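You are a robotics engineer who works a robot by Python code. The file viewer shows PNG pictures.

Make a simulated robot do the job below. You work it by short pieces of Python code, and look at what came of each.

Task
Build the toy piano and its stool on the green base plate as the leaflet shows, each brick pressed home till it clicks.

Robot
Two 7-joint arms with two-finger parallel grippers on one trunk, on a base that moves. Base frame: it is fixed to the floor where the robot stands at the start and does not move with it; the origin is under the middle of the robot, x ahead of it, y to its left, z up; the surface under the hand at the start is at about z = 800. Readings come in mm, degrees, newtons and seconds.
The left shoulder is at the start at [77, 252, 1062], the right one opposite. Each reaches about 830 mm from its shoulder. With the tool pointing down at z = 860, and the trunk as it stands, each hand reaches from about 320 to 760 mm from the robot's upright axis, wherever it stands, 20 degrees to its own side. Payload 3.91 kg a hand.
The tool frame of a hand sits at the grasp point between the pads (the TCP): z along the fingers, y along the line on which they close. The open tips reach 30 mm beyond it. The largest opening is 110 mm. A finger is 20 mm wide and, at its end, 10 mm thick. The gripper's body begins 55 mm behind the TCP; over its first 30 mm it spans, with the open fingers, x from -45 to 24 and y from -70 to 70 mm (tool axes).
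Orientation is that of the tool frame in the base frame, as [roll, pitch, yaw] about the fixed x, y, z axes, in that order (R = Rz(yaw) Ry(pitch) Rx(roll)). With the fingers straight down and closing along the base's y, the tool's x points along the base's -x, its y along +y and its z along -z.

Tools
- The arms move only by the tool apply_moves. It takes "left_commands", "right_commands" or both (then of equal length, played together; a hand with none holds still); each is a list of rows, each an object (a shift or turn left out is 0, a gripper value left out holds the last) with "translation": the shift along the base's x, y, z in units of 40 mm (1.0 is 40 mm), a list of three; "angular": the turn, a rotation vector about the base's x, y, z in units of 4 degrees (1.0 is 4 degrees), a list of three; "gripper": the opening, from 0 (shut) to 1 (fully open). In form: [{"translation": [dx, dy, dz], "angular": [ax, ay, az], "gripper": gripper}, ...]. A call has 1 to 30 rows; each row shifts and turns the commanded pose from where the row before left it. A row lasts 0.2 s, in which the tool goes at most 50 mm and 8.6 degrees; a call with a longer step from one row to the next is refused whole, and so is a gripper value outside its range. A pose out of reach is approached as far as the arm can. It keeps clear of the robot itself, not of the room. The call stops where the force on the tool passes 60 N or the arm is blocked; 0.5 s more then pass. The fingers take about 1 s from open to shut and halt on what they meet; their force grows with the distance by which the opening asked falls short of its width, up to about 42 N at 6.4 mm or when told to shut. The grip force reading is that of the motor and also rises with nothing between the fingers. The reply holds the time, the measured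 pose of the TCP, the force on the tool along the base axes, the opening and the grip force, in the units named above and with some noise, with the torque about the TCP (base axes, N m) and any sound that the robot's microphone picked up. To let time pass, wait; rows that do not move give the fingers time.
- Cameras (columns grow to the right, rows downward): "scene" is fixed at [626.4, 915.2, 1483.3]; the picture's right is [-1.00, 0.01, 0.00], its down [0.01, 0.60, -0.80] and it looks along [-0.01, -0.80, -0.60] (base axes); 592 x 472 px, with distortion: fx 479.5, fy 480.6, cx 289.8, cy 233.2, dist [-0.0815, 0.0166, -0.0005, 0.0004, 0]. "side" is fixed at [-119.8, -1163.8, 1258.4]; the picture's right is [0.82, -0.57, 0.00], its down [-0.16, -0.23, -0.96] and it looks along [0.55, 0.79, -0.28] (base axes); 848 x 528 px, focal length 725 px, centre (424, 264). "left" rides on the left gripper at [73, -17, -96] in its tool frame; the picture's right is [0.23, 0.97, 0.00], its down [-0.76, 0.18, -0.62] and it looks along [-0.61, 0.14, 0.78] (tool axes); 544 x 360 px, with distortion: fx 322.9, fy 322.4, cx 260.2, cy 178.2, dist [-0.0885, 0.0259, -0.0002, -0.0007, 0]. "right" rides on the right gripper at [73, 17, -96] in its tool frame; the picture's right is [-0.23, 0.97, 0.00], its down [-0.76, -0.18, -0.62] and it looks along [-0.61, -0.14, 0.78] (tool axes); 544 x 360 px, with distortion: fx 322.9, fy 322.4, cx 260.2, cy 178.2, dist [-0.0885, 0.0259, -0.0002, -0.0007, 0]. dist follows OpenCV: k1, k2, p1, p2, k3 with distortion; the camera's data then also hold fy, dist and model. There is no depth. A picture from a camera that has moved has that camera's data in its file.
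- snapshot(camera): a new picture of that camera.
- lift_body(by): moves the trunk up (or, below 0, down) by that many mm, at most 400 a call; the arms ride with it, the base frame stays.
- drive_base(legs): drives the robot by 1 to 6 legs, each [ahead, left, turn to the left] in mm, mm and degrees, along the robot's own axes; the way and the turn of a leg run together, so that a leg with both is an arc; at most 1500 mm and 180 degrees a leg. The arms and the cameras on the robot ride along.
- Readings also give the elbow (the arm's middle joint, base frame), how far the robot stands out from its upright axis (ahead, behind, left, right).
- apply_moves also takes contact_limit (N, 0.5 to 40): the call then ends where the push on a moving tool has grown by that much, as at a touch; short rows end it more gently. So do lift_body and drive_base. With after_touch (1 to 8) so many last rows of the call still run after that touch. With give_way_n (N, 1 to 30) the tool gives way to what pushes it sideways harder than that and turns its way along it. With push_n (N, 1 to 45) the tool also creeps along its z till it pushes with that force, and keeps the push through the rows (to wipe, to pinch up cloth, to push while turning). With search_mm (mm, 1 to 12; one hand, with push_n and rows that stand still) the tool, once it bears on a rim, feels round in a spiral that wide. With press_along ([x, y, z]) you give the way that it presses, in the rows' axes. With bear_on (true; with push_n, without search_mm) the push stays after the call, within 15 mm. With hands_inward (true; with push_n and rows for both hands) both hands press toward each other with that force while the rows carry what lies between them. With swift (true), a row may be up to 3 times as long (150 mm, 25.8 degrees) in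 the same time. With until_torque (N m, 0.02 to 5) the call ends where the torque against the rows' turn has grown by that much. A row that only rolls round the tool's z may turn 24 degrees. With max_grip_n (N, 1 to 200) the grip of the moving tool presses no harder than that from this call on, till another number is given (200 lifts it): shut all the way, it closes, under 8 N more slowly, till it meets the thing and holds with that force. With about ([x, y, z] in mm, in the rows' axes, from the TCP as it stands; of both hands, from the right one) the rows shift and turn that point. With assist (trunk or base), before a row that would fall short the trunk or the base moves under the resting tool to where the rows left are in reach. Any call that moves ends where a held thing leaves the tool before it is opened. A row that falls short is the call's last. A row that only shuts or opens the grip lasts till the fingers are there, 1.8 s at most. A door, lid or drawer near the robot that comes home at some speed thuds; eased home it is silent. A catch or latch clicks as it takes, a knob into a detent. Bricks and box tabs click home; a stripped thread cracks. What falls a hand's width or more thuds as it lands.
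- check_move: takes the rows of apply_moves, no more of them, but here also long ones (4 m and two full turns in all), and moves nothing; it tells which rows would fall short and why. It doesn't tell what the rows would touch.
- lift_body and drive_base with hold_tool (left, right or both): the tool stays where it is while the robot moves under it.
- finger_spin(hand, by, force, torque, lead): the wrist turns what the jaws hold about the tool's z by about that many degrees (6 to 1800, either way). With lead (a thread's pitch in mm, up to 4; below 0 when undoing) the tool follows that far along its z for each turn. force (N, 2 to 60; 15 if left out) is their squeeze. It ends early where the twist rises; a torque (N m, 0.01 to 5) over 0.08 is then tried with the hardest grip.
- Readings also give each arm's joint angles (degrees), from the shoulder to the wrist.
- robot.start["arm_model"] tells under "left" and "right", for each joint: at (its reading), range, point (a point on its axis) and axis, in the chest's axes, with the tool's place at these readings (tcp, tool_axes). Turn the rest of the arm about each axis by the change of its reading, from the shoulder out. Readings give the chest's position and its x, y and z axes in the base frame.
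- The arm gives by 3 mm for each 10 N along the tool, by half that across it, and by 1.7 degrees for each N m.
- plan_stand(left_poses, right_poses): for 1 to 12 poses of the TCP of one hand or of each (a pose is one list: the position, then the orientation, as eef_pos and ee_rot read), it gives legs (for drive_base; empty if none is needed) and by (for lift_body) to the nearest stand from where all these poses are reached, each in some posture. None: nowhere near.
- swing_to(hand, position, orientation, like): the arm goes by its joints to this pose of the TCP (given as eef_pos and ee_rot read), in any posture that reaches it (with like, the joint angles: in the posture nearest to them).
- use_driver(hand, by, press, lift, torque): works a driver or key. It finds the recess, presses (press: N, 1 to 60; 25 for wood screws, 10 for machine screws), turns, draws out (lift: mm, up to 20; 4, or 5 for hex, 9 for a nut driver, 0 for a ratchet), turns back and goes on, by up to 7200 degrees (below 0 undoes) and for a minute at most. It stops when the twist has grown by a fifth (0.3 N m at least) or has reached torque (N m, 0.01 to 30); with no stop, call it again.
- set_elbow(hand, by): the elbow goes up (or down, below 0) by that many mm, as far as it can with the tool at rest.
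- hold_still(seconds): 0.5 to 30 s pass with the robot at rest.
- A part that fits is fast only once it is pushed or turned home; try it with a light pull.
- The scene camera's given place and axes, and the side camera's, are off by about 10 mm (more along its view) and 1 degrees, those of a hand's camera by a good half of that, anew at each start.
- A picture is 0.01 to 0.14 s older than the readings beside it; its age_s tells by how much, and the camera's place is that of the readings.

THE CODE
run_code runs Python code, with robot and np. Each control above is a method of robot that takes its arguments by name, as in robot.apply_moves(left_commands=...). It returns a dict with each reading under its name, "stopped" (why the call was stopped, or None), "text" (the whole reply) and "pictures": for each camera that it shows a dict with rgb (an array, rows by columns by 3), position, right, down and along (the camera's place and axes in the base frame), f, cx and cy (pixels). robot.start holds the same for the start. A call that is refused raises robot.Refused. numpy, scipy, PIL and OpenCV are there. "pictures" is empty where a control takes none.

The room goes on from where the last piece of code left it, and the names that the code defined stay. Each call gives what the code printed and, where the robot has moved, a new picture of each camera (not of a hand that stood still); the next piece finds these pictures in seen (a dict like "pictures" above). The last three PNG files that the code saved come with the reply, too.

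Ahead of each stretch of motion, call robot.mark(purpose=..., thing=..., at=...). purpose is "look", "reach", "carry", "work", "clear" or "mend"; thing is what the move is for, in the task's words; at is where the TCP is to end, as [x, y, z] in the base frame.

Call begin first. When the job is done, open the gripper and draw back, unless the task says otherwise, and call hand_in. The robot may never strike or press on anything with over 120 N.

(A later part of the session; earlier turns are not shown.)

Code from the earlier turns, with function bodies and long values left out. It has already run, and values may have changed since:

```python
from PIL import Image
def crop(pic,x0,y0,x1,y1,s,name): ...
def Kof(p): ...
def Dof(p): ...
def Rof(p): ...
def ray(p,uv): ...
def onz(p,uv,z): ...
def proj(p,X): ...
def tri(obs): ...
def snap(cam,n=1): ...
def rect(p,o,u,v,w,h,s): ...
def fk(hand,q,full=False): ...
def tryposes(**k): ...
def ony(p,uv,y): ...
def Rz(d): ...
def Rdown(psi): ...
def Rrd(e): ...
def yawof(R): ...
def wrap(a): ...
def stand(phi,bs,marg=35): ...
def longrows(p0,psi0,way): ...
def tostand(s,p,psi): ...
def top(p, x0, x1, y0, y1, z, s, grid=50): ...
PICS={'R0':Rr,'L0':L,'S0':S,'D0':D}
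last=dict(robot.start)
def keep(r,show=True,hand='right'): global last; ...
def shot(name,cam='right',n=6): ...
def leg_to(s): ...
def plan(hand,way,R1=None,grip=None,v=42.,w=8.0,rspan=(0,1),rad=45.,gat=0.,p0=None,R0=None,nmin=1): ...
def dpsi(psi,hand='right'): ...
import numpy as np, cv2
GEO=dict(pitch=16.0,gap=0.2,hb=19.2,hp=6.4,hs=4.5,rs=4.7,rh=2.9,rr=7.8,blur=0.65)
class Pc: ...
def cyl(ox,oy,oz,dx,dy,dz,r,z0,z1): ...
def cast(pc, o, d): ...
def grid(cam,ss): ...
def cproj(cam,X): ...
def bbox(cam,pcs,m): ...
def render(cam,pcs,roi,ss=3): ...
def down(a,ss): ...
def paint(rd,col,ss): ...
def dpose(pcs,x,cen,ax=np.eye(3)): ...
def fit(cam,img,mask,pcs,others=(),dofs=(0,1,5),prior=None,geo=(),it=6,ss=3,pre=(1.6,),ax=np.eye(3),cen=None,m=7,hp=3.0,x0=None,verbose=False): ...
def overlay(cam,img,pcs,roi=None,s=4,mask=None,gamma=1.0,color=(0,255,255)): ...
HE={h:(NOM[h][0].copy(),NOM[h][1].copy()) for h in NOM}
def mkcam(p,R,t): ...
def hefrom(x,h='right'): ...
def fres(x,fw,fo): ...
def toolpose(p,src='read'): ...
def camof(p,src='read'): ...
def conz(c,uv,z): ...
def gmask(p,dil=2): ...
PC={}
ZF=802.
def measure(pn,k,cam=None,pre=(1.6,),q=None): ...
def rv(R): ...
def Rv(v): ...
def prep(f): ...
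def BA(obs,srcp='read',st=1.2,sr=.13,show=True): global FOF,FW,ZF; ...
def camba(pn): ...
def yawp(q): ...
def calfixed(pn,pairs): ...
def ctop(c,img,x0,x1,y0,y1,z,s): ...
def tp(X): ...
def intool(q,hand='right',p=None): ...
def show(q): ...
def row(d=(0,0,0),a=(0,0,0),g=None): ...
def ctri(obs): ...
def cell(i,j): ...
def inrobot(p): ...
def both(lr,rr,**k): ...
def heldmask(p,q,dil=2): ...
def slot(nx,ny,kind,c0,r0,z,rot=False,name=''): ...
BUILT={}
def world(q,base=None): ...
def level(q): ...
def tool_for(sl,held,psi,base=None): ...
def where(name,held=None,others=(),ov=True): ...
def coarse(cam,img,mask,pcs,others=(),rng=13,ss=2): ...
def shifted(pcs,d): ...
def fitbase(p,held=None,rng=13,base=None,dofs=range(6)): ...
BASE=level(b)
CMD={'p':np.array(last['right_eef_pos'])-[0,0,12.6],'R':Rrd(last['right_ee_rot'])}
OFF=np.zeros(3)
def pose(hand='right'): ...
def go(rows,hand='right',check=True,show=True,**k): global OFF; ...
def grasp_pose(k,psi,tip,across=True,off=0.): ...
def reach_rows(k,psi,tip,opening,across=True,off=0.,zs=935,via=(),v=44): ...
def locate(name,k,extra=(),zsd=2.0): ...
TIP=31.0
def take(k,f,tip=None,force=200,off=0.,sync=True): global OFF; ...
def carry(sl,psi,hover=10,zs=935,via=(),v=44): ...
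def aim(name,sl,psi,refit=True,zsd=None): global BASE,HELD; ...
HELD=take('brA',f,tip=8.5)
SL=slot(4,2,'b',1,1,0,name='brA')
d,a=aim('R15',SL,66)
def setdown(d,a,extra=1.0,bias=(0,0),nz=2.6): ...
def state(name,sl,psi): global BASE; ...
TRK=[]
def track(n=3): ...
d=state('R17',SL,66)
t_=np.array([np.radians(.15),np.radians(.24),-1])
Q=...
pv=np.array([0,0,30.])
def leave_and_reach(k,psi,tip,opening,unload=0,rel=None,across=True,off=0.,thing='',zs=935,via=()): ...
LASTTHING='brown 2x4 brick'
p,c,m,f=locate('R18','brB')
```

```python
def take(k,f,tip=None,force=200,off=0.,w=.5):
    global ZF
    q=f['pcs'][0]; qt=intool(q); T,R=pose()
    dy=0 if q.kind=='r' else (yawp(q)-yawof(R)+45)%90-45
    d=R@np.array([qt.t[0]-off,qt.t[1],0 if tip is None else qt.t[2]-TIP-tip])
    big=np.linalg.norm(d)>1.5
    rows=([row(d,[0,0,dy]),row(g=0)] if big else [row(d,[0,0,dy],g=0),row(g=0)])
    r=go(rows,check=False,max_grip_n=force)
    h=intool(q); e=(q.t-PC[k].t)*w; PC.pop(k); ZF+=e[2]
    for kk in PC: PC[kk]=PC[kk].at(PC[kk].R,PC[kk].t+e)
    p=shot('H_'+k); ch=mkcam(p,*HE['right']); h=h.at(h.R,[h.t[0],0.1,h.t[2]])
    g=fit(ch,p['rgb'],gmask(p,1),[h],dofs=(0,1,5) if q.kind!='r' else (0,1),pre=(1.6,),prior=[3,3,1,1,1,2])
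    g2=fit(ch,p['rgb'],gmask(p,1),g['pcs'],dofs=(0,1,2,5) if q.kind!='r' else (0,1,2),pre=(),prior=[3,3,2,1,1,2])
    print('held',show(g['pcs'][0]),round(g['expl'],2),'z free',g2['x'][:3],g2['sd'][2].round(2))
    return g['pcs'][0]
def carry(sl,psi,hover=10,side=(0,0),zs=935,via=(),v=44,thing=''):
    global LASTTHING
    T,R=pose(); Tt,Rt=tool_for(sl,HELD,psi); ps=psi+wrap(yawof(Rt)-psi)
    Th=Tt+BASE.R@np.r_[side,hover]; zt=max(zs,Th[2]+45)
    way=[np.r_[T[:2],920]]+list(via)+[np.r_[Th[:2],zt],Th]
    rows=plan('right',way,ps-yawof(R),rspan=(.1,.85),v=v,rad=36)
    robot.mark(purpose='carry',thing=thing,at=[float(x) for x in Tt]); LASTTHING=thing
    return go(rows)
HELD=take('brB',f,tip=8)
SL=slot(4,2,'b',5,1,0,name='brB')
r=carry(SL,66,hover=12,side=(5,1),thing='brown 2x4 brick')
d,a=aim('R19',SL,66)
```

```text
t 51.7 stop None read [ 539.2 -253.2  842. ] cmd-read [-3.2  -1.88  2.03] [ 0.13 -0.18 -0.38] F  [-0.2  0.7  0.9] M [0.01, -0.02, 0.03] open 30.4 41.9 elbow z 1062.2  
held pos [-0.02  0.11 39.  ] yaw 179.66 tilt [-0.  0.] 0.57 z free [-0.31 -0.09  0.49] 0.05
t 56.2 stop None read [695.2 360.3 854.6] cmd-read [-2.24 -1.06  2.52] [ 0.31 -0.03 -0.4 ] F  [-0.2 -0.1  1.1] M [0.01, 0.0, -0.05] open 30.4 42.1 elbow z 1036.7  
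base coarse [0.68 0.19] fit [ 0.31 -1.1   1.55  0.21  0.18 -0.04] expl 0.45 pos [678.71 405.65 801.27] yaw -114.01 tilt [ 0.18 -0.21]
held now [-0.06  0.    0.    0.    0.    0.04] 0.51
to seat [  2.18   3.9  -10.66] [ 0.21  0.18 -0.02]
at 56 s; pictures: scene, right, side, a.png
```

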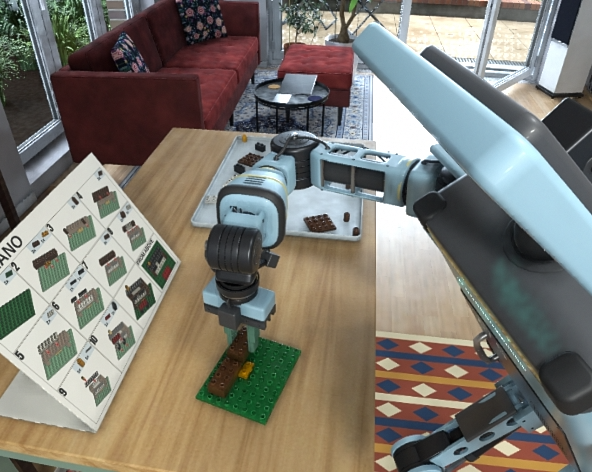

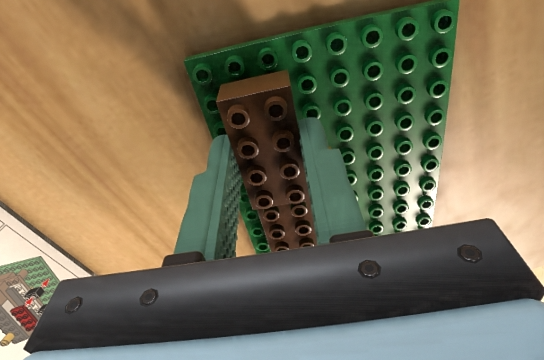

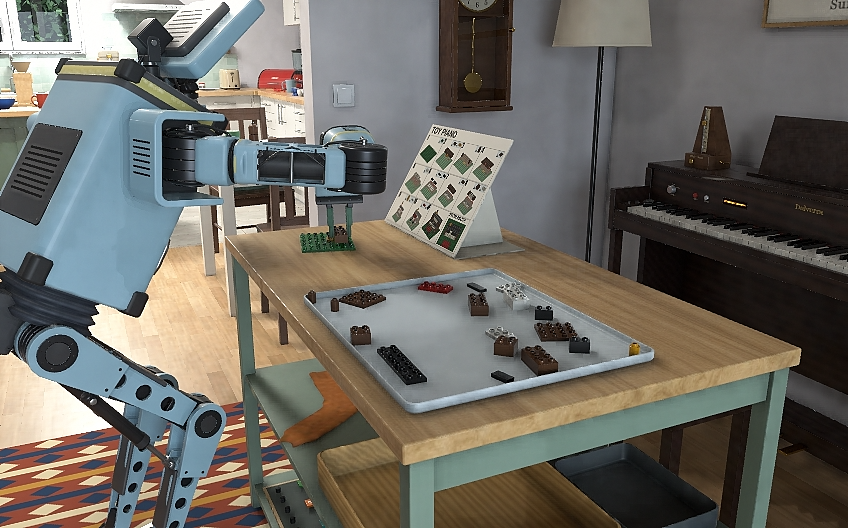

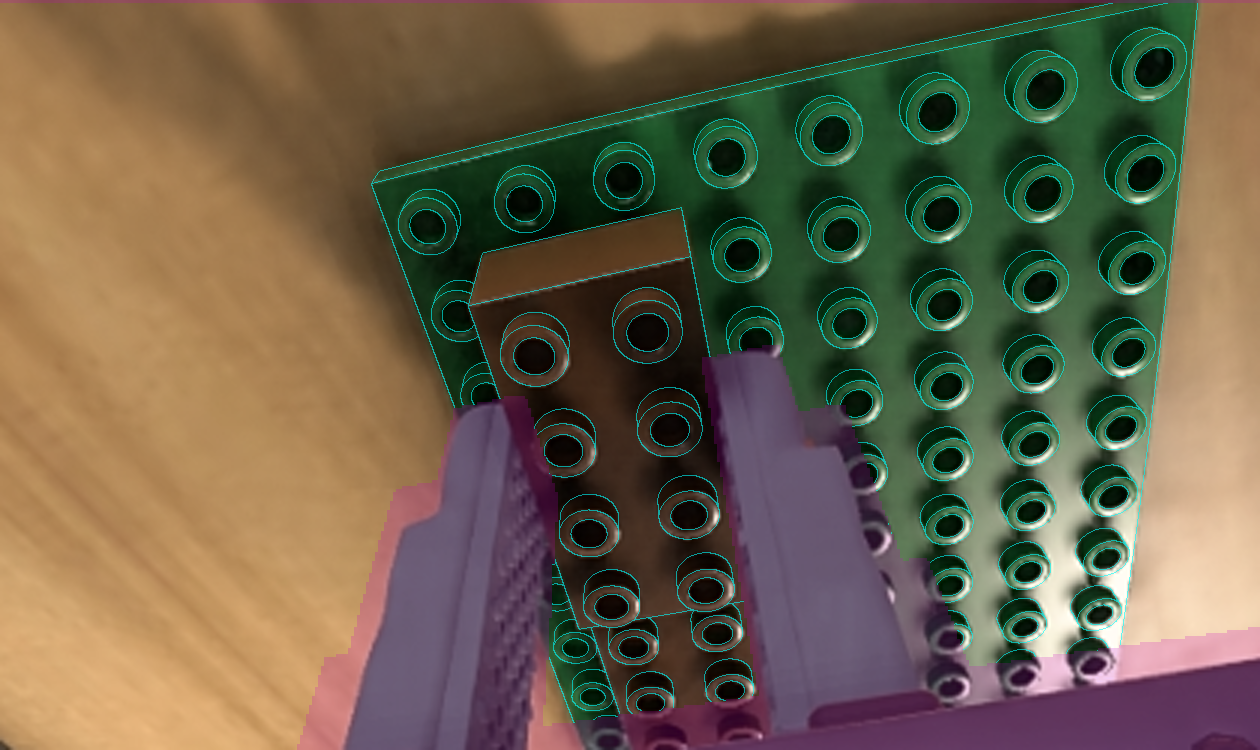

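```python
def press(sl,psi,d,a,name,bias=(0,0),depth=9.5,top=False):
    robot.mark(purpose='work',thing=LASTTHING,at=[float(x) for x in CMD['p']+d])
    r=go(setdown(d,a,bias=bias,extra=0.3),check=False)
    d=state(name+'_s',sl,psi)
    if 'heard' in r or -3.5<d[2]<-1.8 and np.linalg.norm(d[:2])<.9:
        if top: return r,d
        r=go([row([0,0,-depth*.37])]*2+[row([0,0,-depth*.26])]+[row()]*2,check=False)
        d=state(name+'_p',sl,psi); track()
    else: print('NOT PRESSED')
    return r,d
r,d=press(SL,66,d,a,'brB',bias=(.25,.15),depth=10)
```

```text
t 57.6 stop None read [696.4 365.7 848.1] cmd-read [-1.22 -2.85 -1.93] [ 0.26  0.1  -0.42] F  [-0.8 -1.   9.5] M [-0.05, 0.0, 0.04] open 30.4 42.0 elbow z 1035.9  
base coarse [-0.71  1.82] fit [ 0.01 -0.22  0.55  0.17  0.32 -0.06] expl 0.44 pos [678.   407.24 801.83] yaw -114.07 tilt [ 0.32 -0.17]
to seat (tool) [ 0.33  0.11 -3.61] plate axes [-0.23  0.28 -3.61] [ 0.17  0.32 -0.06] | slip [-0.08 -0.05  0.09  0.6  -0.1   0.16] 0.52
NOT PRESSED
at 58 s; pictures: scene, right, side
```

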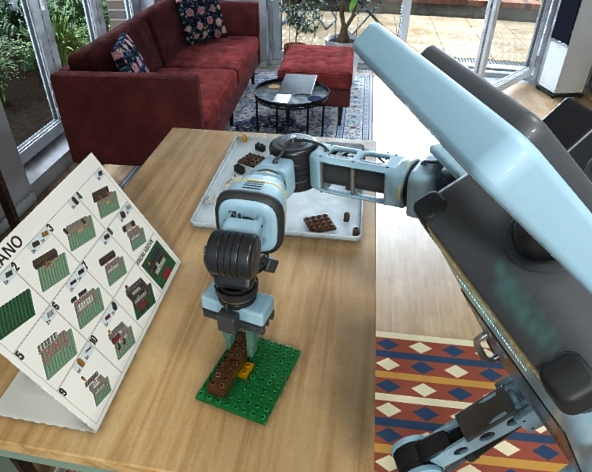

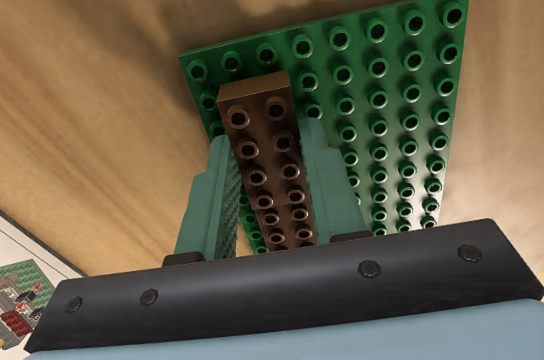

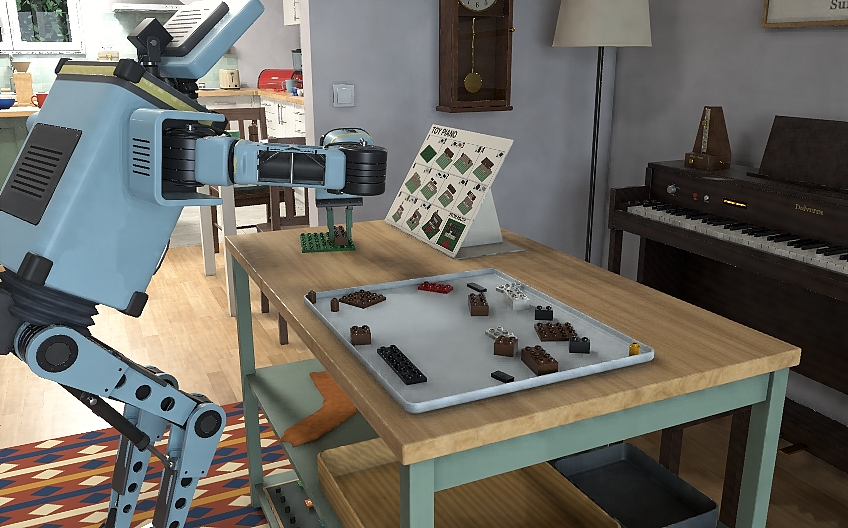

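```python
def finish(sl,psi,name,depth=10):
    r=go([row([0,0,-depth*.37])]*2+[row([0,0,-depth*.26])]+[row()]*2,check=False)
    d=state(name+'_p',sl,psi); track(); return r,d
r,d=finish(SL,66,'brB')
```

```text
t 58.7 stop None read [696.4 365.9 844.5] cmd-read [-1.22 -3.05 -8.33] [ 0.3   0.42 -0.42] F [-2.24, -3.36, 22.79] [-2.3 -3.  22.7] M [-0.16, 0.13, 0.0] open 30.4 42.3 elbow z 1031.4 HEARD click
base coarse [0. 0.] fit [-0.01  0.16 -0.33  0.24  0.51  0.01] expl 0.44 pos [677.96 407.41 801.5 ] yaw -114.07 tilt [ 0.51 -0.24]
to seat (tool) [ 0.44  0.02 -0.45] plate axes [-0.2   0.4  -0.45] [ 0.24  0.51 -0.06] | slip [-0.07 -0.03  0.09  0.4  -0.    0.14] 0.51
scene: plate at [677.61 405.97] -113.43 expl 0.62
at 59 s; pictures: scene, right, side
```

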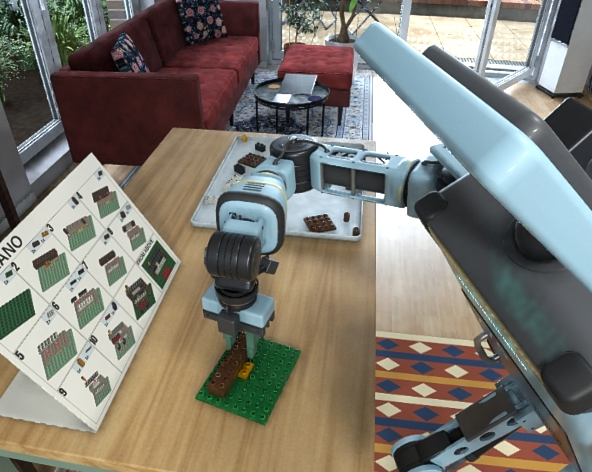

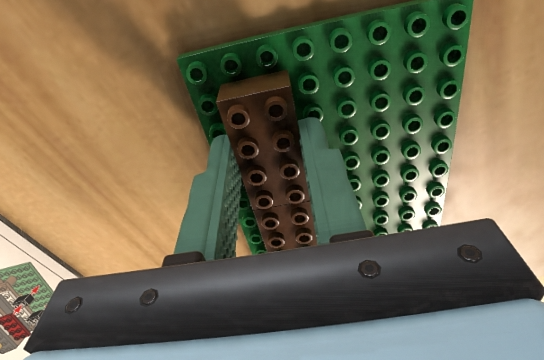

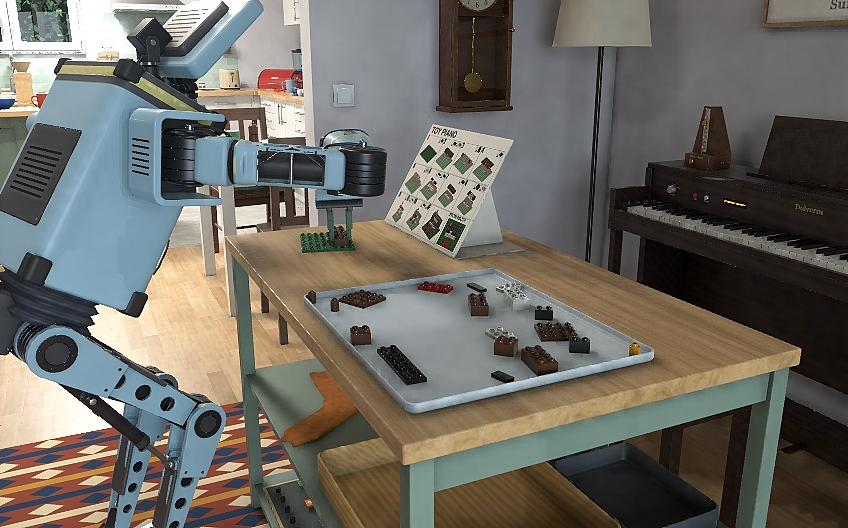

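```python
BUILT['brB']=SL
BASE=BASE.at(Rz(-114.05),[679.1,406.2,801.3])
def state(name,sl,psi):
    p=shot(name); p['T']=CMD['p']*[1,1,0]+[0,0,last['right_eef_pos'][2]+OFF[2]]
    b,f,c,m=fitbase(p,HELD,rng=11)
    ch=mkcam(p,*HE['right'])
    g=fit(ch,p['rgb'],gmask(p,1),[HELD],dofs=(0,1,2,3,4,5) if HELD.kind!='r' else (0,1,2),pre=(),prior=[1,1,1,1,1,1])
    Tt,Rt=tool_for(sl,HELD,psi if HELD.kind!='r' else yawof(p['R']),b); d=Tt-p['T']; print('to seat',d,'plate axes',b.R.T@d,rv(Rt@p['R'].T),'| slip',g['x'],round(g['expl'],2))
    return d
def floorz(p,ks):
    c=camof(p); m=gmask(p); out=[]
    for k in ks:
        q=PC[k]; oth=[v for kk,v in PC.items() if kk!=k]
        d=coarse(c,p['rgb'],m,[q],oth); f=fit(c,p['rgb'],m,shifted([q],d),shifted(oth,d),dofs=(0,1,2,5),prior=[5,5,3,1,1,3])
        print(' ref',k,f['pcs'][0].t-q.t,'sd z',f['sd'][2].round(2),'expl',round(f['expl'],2),'n',f['n']); out.append(f['pcs'][0])
    return out
r=leave_and_reach('rndA',-15,10,32,unload=9.5,rel=41,thing='brown round leg')
p,c,m,f=locate('R20','rndA'); track(); rf=floorz(p,['p44A'])
Image.fromarray(overlay(c,p['rgb'],f['pcs']+rf+[PC['rndB']],[0,0,544,260],3,m)).save('a.png')
```

```text
t 63.0 stop None read [457.1 -51.4 842.3] cmd-read [-0.24 -1.28  2.29] [-0.22 -0.05 -0.1 ] F  [-0.8 -0.6 -0.1] M [0.01, -0.01, 0.01] open 32.2 0.0 elbow z 1048.7  
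rndA coarse [-0.27  0.65] fit [ 1.15 -0.31 -2.28  0.    0.    0.  ] [0.05 0.03 0.09] expl 0.8 | in tool pos [-0.76  0.56 42.28] yaw 165.05 tilt [-0.  0.]
scene: plate at [677.58 406.02] -113.43 expl 0.61
 ref p44A [ 0.23  0.85 -0.55] sd z 0.06 expl 0.78 n 2963
at 63 s; pictures: scene, right, side, a.png
```

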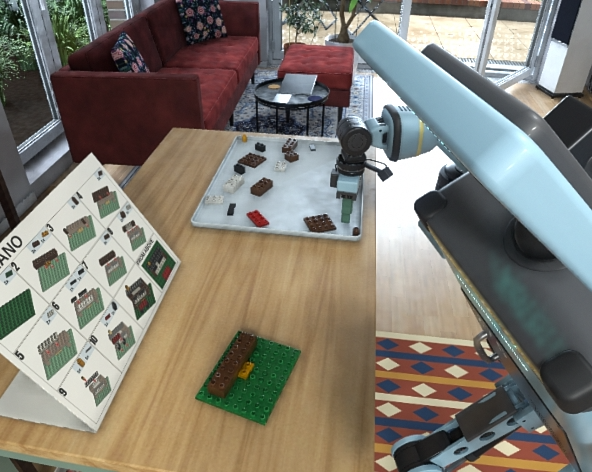

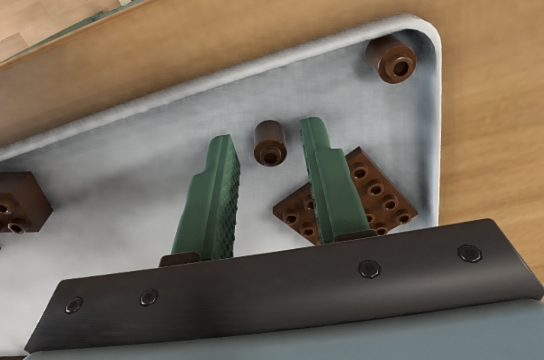

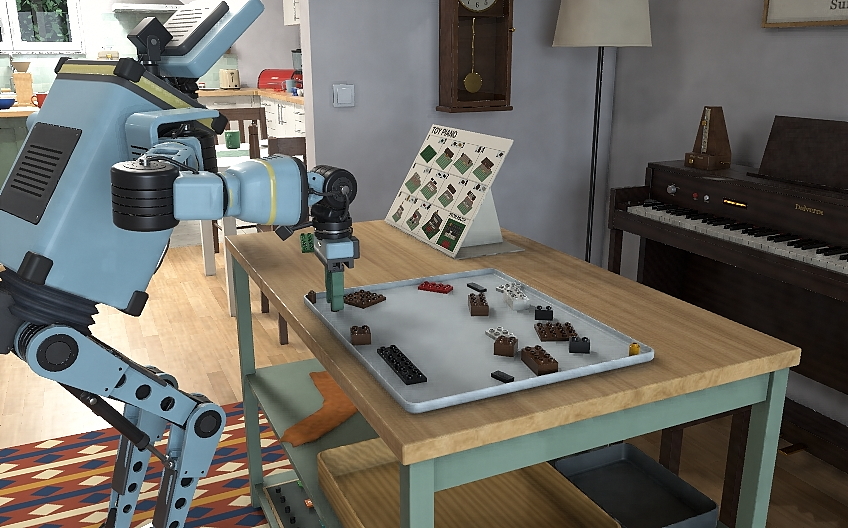

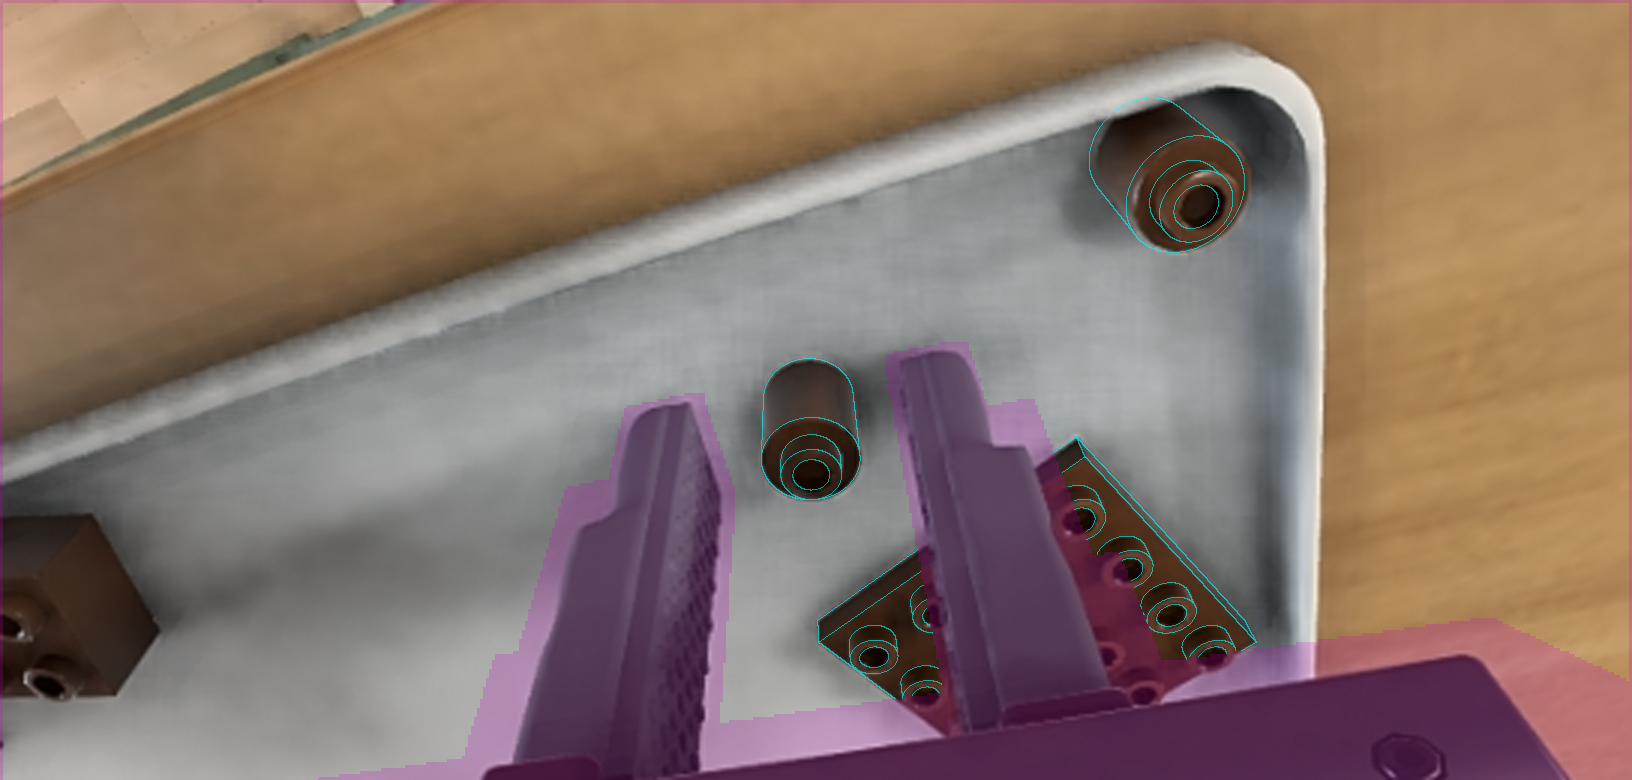

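```python
def refit(p,k,q,z,geo=()):
    c=camof(p); m=gmask(p); oth=[v for kk,v in PC.items() if kk!=k]
    ray_=q.t+[0,0,q.h]-c['t']; q=q.at(q.R,q.t+ray_*(z-q.t[2])/ray_[2])
    f=fit(c,p['rgb'],m,[q],oth,dofs=(0,1,5) if q.kind!='r' else (0,1),pre=(),geo=geo); print('refit',k,show(intool(f['pcs'][0],p=p)),round(f['expl'],2)); return f
zf=rf[0].t[2]
f=refit(p,'rndA',f['pcs'][0],zf,geo=('rr',)); print(GEO['rr'])
fB=refit(p,'rndB',PC['rndB'],zf); print(fB['pcs'][0].t,PC['rndB'].t)
c=camof(p)
def linedist(X,P): d=X[1]-X[0]; d/=np.linalg.norm(d); return d[0]*(P[1]-X[0][1])-d[1]*(P[0]-X[0][0])
for dz in(6,9,12,15):
    a=conz(c,(np.array([(600,228),(1150,55)])+.5)/3-.5,zf+dz); b=conz(c,(np.array([(1325,150),(1316,630)])+.5)/3-.5,zf+dz)
    a0=conz(camba('R0'),(np.array([(700,72),(1250,41)])+.5)/3-.5,804.15+dz); b0=conz(camba('R0'),(np.array([(1322,100),(1278,290)])+.5)/3-.5,804.15+dz)
    r1=conz(camba('R1'),[(293,8),(260,195)],804.15+dz)
    print(dz,'near rim',linedist(a,fB['pcs'][0].t).round(1),linedist(a0,[442.95,11.84]).round(1),'left rim',linedist(b,fB['pcs'][0].t).round(1),linedist(b0,[442.95,11.84]).round(1),linedist(r1,[442.95,11.84]).round(1))
im=cv2.resize(PICS['D0']['rgb'][280:325,295:355],None,fx=16,fy=16,interpolation=cv2.INTER_CUBIC)
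cD=camof(PICS['D0'])
for dz in(0,5,10,15,19.2):
    uv=(cproj(cD,[[443-14*.988,11.84+2,804.15+dz],[443-14*.988-40*.154,11.84-38,804.15+dz],[443,11.84,804.15+dz]])-[295,280]+.5)*16-.5
    for q in uv: cv2.circle(im,tuple(np.round(q).astype(int)),3,(255,0,0),-1)
Image.fromarray(im).save('a.png'); crop(p,330,0,470,110,9,'b.png')
```

```text
refit rndA pos [ 0.28  0.75 40.55] yaw 165.05 tilt [-0.  0.] 0.81
7.607400958877967
refit rndB pos [30.44 58.54 40.55] yaw 165.05 tilt [-0.  0.] 0.43
[442.6   11.75 804.03] [442.01  10.93 804.59]
6 near rim -15.4 -13.3 left rim -23.4 -24.5 -22.8
9 near rim -16.3 -14.0 left rim -22.1 -22.9 -22.4
12 near rim -17.2 -14.6 left rim -20.7 -21.4 -22.1
15 near rim -18.1 -15.2 left rim -19.4 -19.8 -21.8
at 63 s; pictures: a.png, b.png
```

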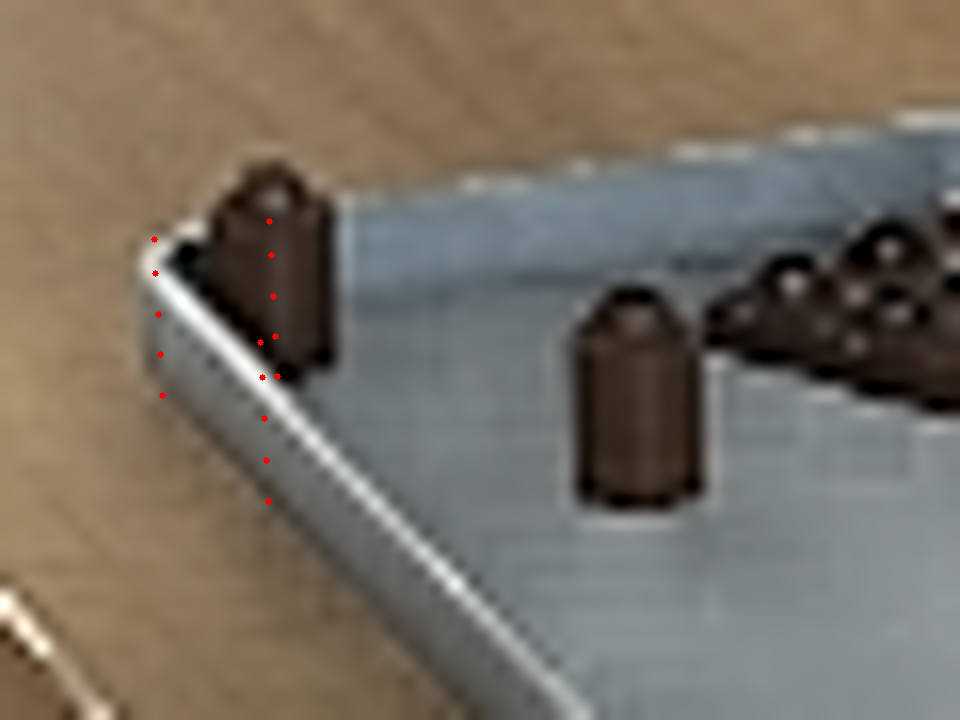

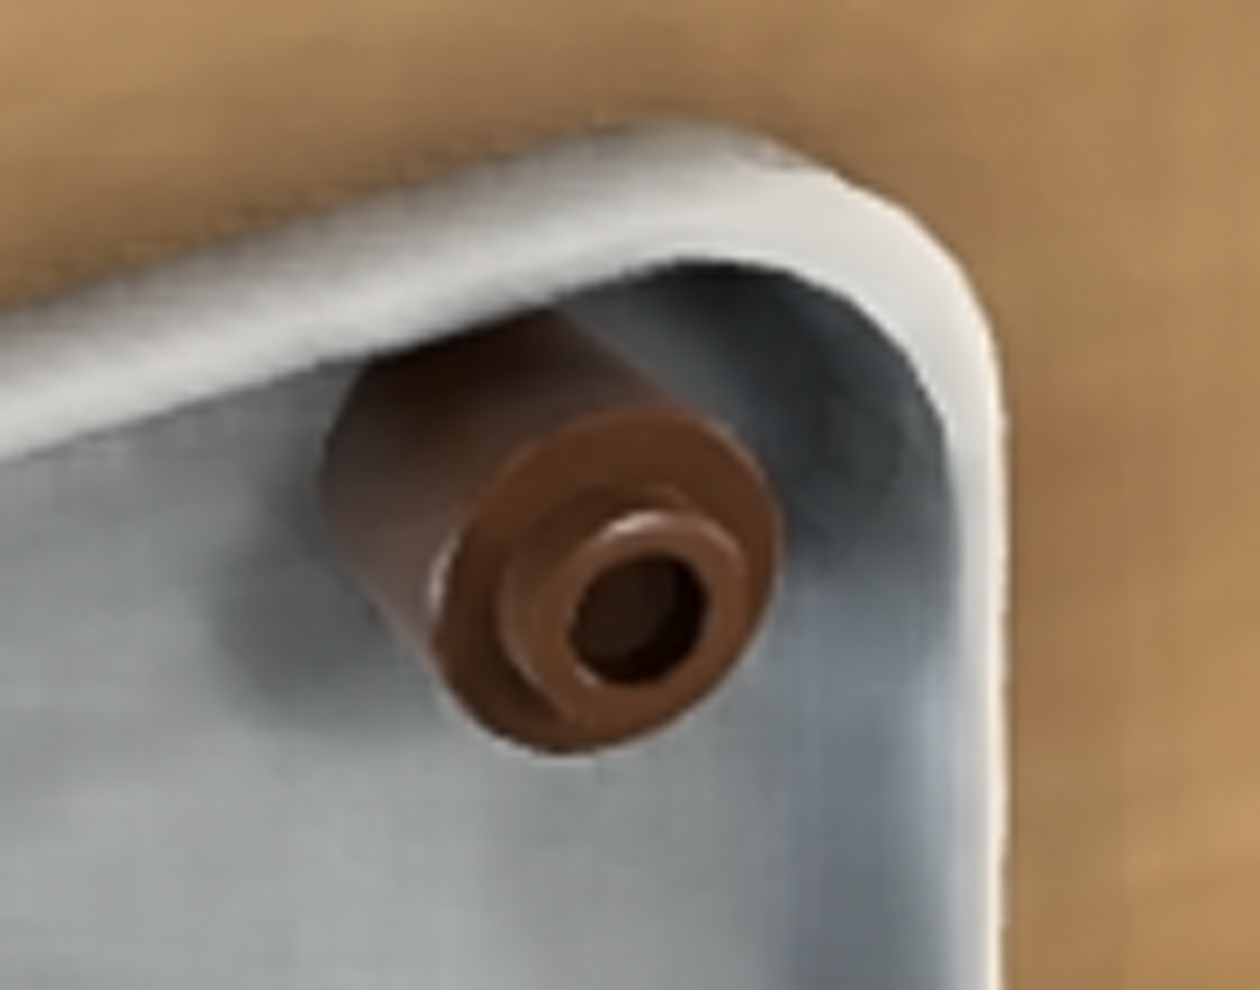

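```python
PC['rndB']=fB['pcs'][0].at(np.eye(3),fB['pcs'][0].t); PC['p44A']=rf[0]
HELD=take('rndA',f,tip=8,force=30,w=0)
SL=slot(1,1,'r',1,4,0,name='rndA')
r=carry(SL,-24,hover=10,thing='brown round leg')
d,a=aim('R21',SL,yawof(CMD['R']))
```

```text
t 64.5 stop None read [457.5 -50.1 841.8] cmd-read [-0.72 -1.78  1.23] [-0.22 -0.05 -0.1 ] F  [ 0.6 -0.4 -0.6] M [0.0, 0.01, 0.02] open 14.3 25.1 elbow z 1048.7  
held pos [ 0.05  0.11 39.  ] yaw 165.05 tilt [-0.  0.] 0.78 z free [-0.38 -0.11  0.54] 0.1
t 68.5 stop None read [695.7 462.8 854.4] cmd-read [-1.09 -2.32  2.3 ] [-0.21 -0.23 -0.2 ] F  [ 0.2 -0.8 -0.1] M [-0.02, -0.02, -0.02] open 14.3 25.1 elbow z 1031.7  
base coarse [-0.66 -0.86] fit [ 0.21  0.26 -0.02 -0.16 -0.15  0.26] expl 0.63 pos [678.67 405.57 801.28] yaw -113.79 tilt [-0.15  0.16]
held now [-0.32 -0.05  0.    0.    0.    0.  ] 0.24
to seat [ -0.69  -0.54 -10.13] [-0.  0.  0.]
at 69 s; pictures: scene, right, side, a.png
```

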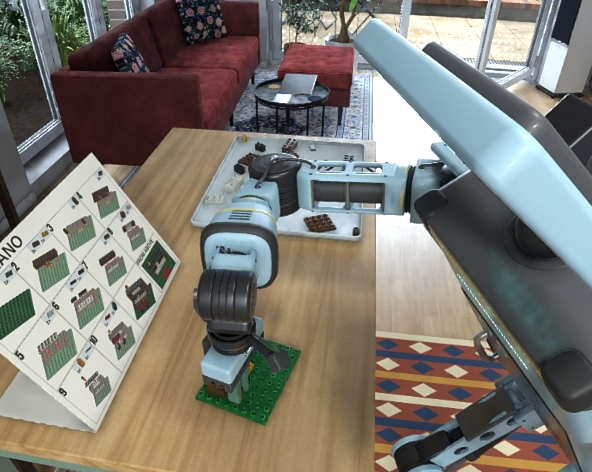

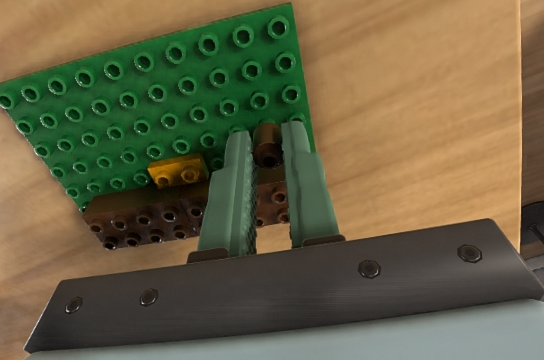

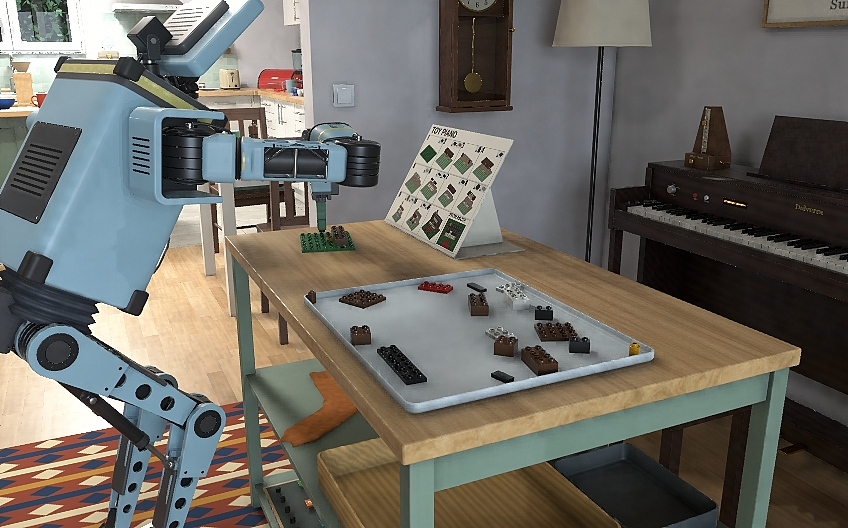

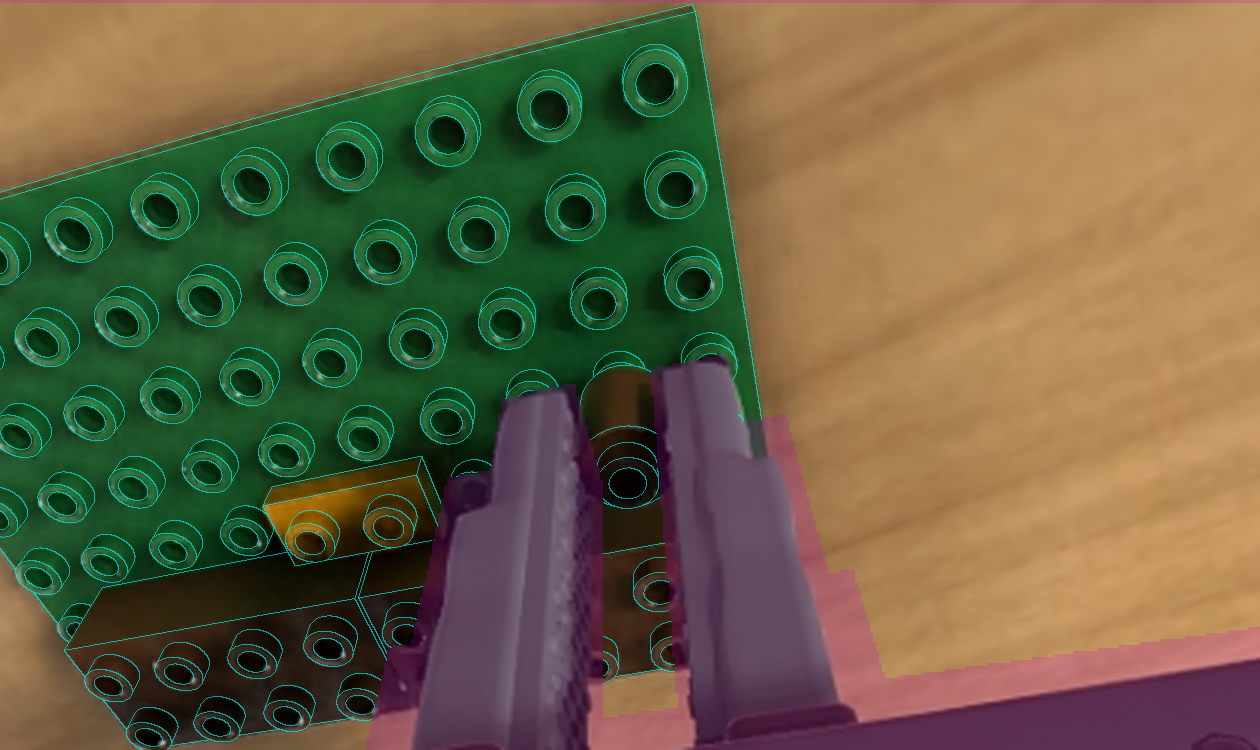

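```python
def press(sl,psi,d,a,name,bias=(0,0),depth=9.5,top=False,lo=-3.75):
    robot.mark(purpose='work',thing=LASTTHING,at=[float(x) for x in CMD['p']+d])
    r=go(setdown(d,a,bias=bias,extra=0.3),check=False)
    d=state(name+'_s',sl,psi)
    if 'heard' in r: print('clicked on the way down'); track(); return r,d
    if lo<d[2]<-1.8 and np.linalg.norm(d[:2])<.9:
        if top: return r,d
        return finish(sl,psi,name,depth)
    print('NOT PRESSED'); return r,d
r,d=press(SL,-24,d,a,'rndA',depth=6)
```

```text
t 69.8 stop None read [695.9 461.4 846.7] cmd-read [-1.98 -1.46 -0.43] [-0.3  -0.19 -0.2 ] F  [-0.7  0.7  3.8] M [-0.06, 0.05, -0.01] open 14.3 25.3 elbow z 1030.9  
base coarse [ 0.4  -0.44] fit [-0.38  0.27  0.75 -0.23 -0.13 -0.04] expl 0.61 pos [678.69 405.39 802.03] yaw -113.83 tilt [-0.13  0.23]
to seat [ 0.06 -0.18 -1.76] plate axes [ 0.14  0.12 -1.76] [-0.  0.  0.] | slip [-0.56  0.01  0.52  0.    0.    0.  ] 0.29
NOT PRESSED
at 70 s; pictures: scene, right, side
```

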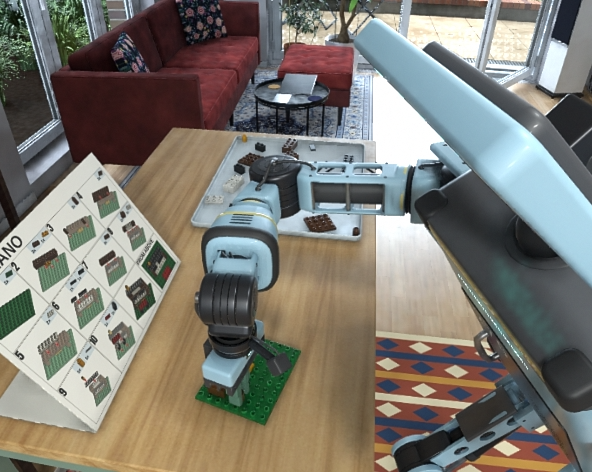

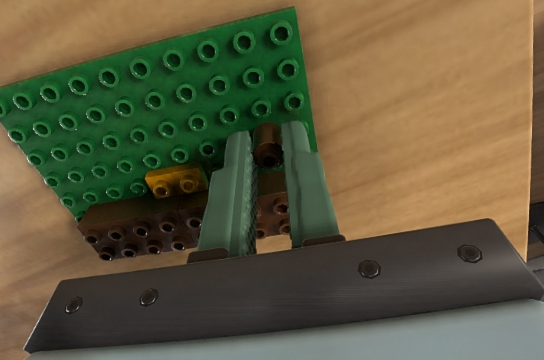

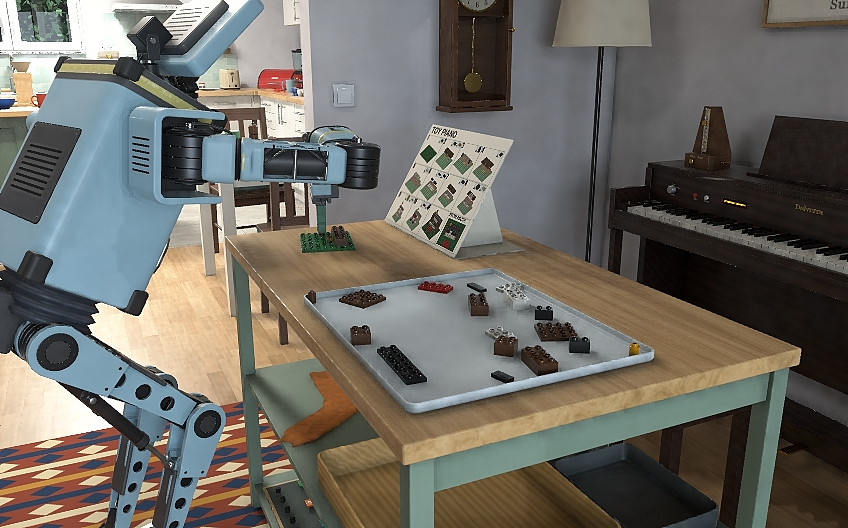

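```python
def press(sl,psi,d,a,name,bias=(0,0),depth=9.5,top=False,lo=-3.75):
    robot.mark(purpose='work',thing=LASTTHING,at=[float(x) for x in CMD['p']+d])
    r=go(setdown(d,a,bias=bias,extra=0.3),check=False)
    d=state(name+'_s',sl,psi)
    if 'heard' in r: print('clicked on the way down'); track(); return r,d
    if lo<d[2] and np.linalg.norm(d[:2])<.9:
        if top: return r,d
        return finish(sl,psi,name,depth)
    print('NOT PRESSED'); return r,d
r,d=finish(SL,-24,'rndA',6)
```

```text
t 70.9 stop None read [696.6 461.  844.5] cmd-read [-2.68 -1.06 -4.23] [-0.26 -0.1  -0.1 ] F [-0.62, -1.59, 13.04] [-0.8 -1.9 13.1] M [-0.08, 0.06, 0.04] open 14.3 25.2 elbow z 1027.7 HEARD click
base coarse [0. 0.] fit [ 0.04 -0.17  0.25 -0.23 -0.06 -0.04] expl 0.6 pos [678.7  405.39 801.53] yaw -113.83 tilt [-0.06  0.23]
to seat [ 0.07 -0.18 -0.08] plate axes [ 0.13  0.14 -0.08] [-0.  0.  0.] | slip [-0.43  0.13  0.18  0.    0.    0.  ] 0.23
scene: plate at [677.77 408.96] -113.38 expl 0.61
at 71 s; pictures: scene, side
```

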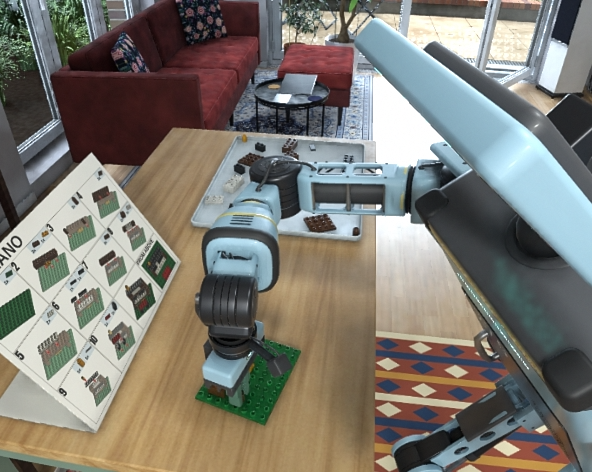

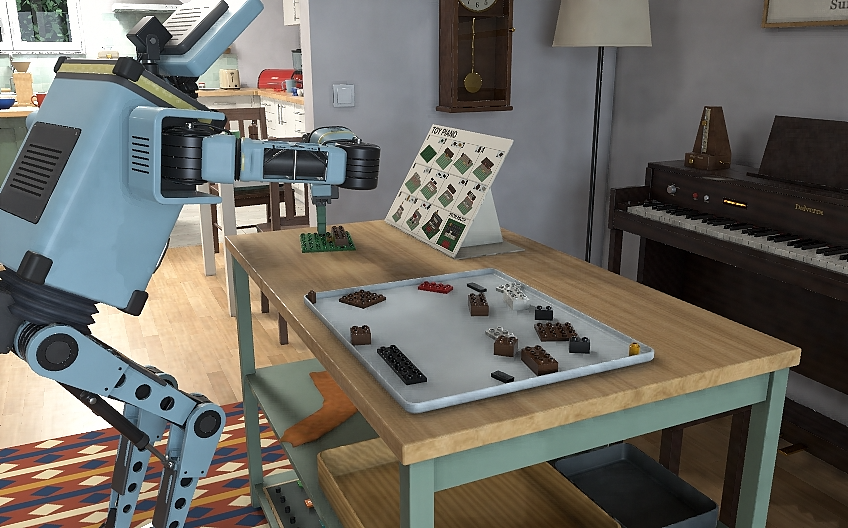

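```python
BUILT['rndA']=SL
ZF=zf
r=leave_and_reach('rndB',-15,17.5,28,unload=6,rel=24,thing='brown round leg')
p,c,m,f=locate('R22','rndB'); track(); rf=floorz(p,['p44A'])
f=refit(p,'rndB',f['pcs'][0],rf[0].t[2])
Image.fromarray(overlay(c,p['rgb'],f['pcs']+rf,[0,0,544,260],3,m)).save('a.png')
```

```text
Traceback (most recent call last):
  File "code48", line 4, in <module>
    r=leave_and_reach('rndB',-15,17.5,28,unload=6,rel=24,thing='brown round leg')
  File "code39", line 14, in leave_and_reach
    if 'every row' not in tx: raise RuntimeError(tx)
                              ^^^^^^^^^^^^^^^^^^^^^^
RuntimeError: right hand would fall short: row 12, 13, 14, 15, 16, 17, 18 (row 12: joint 4 at its end (1 is at the shoulder); short by 27.0 mm and 1.0 degrees; another posture of the arm reaches the last pose; with assist the robot looks for a place from which the rows are in reach)
at 71 s; pictures: scene, side
```

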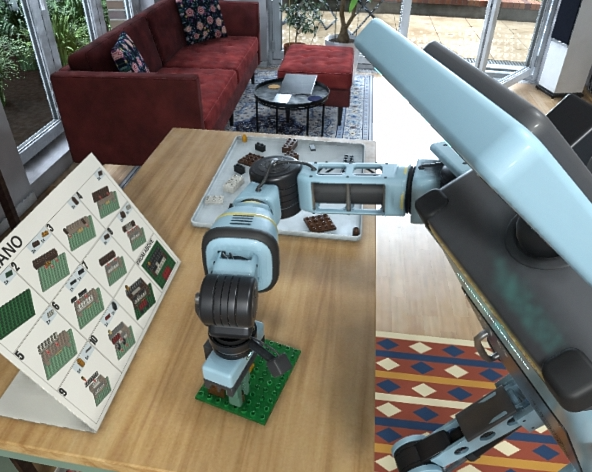

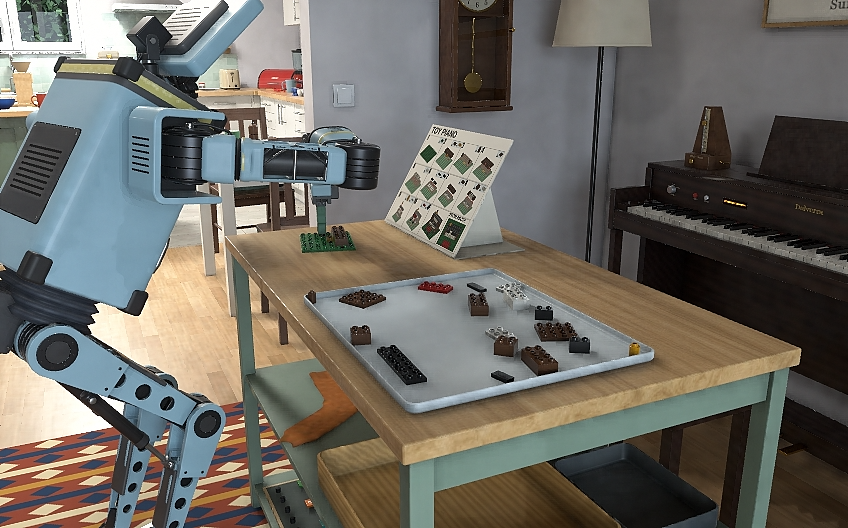

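```python
for via in([[600,90,915]],[[570,20,915]],[[610,150,915],[520,0,915]]):
    rows,Tg,ps=reach_rows('rndB',-15,13.5,28,via=via); print(via,len(rows),robot.check_move(right_commands=rows)['text'][:230])
print(last['chest position'],last['chest axes'])
```

```text
[[600, 90, 915]] 18 every row is in reach
[[570, 20, 915]] 19 every row is in reach
[[610, 150, 915], [520, 0, 915]] 18 every row is in reach
[243.9, 491.2, 1075.1] [[0.8317, 0.1623, -0.5309], [-0.1915, 0.9815, 0.0], [0.5211, 0.1017, 0.8474]]
at 71 s; pictures: scene, side
```

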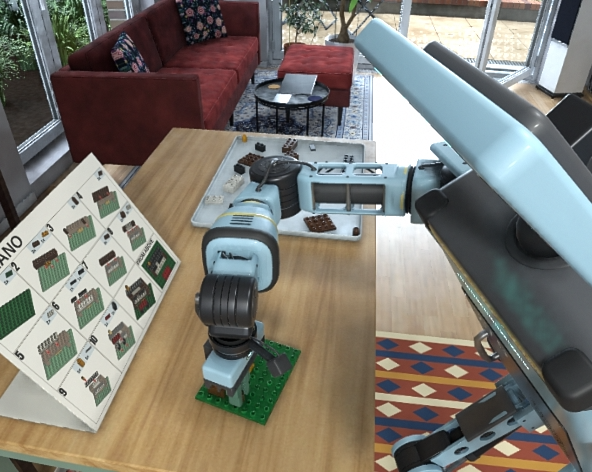

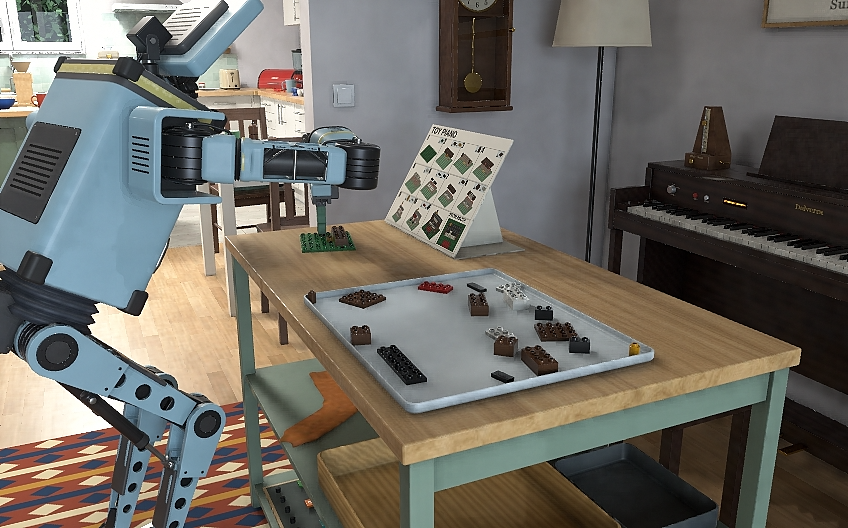

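```python
r=leave_and_reach('rndB',-15,17.5,28,unload=6,rel=24,thing='brown round leg',via=[[600,90,915]])
p,c,m,f=locate('R22','rndB'); track(); rf=floorz(p,['p44A'])
f=refit(p,'rndB',f['pcs'][0],rf[0].t[2])
Image.fromarray(overlay(c,p['rgb'],f['pcs']+rf,[0,0,544,260],3,m)).save('a.png')
```

```text
t 75.7 stop None read [443.7  13.5 848.6] cmd-read [-1.1  -1.75  2.93] [-0.  0.  0.] F  [-0.2  0.8  0.1] M [-0.03, -0.01, 0.01] open 28.3 0.1 elbow z 1060.3  
rndB coarse [ 0.76 -0.93] fit [ 0.65 -0.34 -1.22  0.    0.    0.  ] [0.11 0.07 0.17] expl 0.35 | in tool pos [-1.69 -0.86 48.72] yaw 165.00 tilt [-0.  0.]
scene: plate at [677.65 405.93] -113.5 expl 0.61
 ref p44A [-1.2  -0.05  2.37] sd z 0.13 expl 0.75 n 1471
refit rndB pos [ 0.78 -0.36 45.13] yaw 165.00 tilt [-0.  0.] 0.32
at 76 s; pictures: scene, right, side, a.png
```

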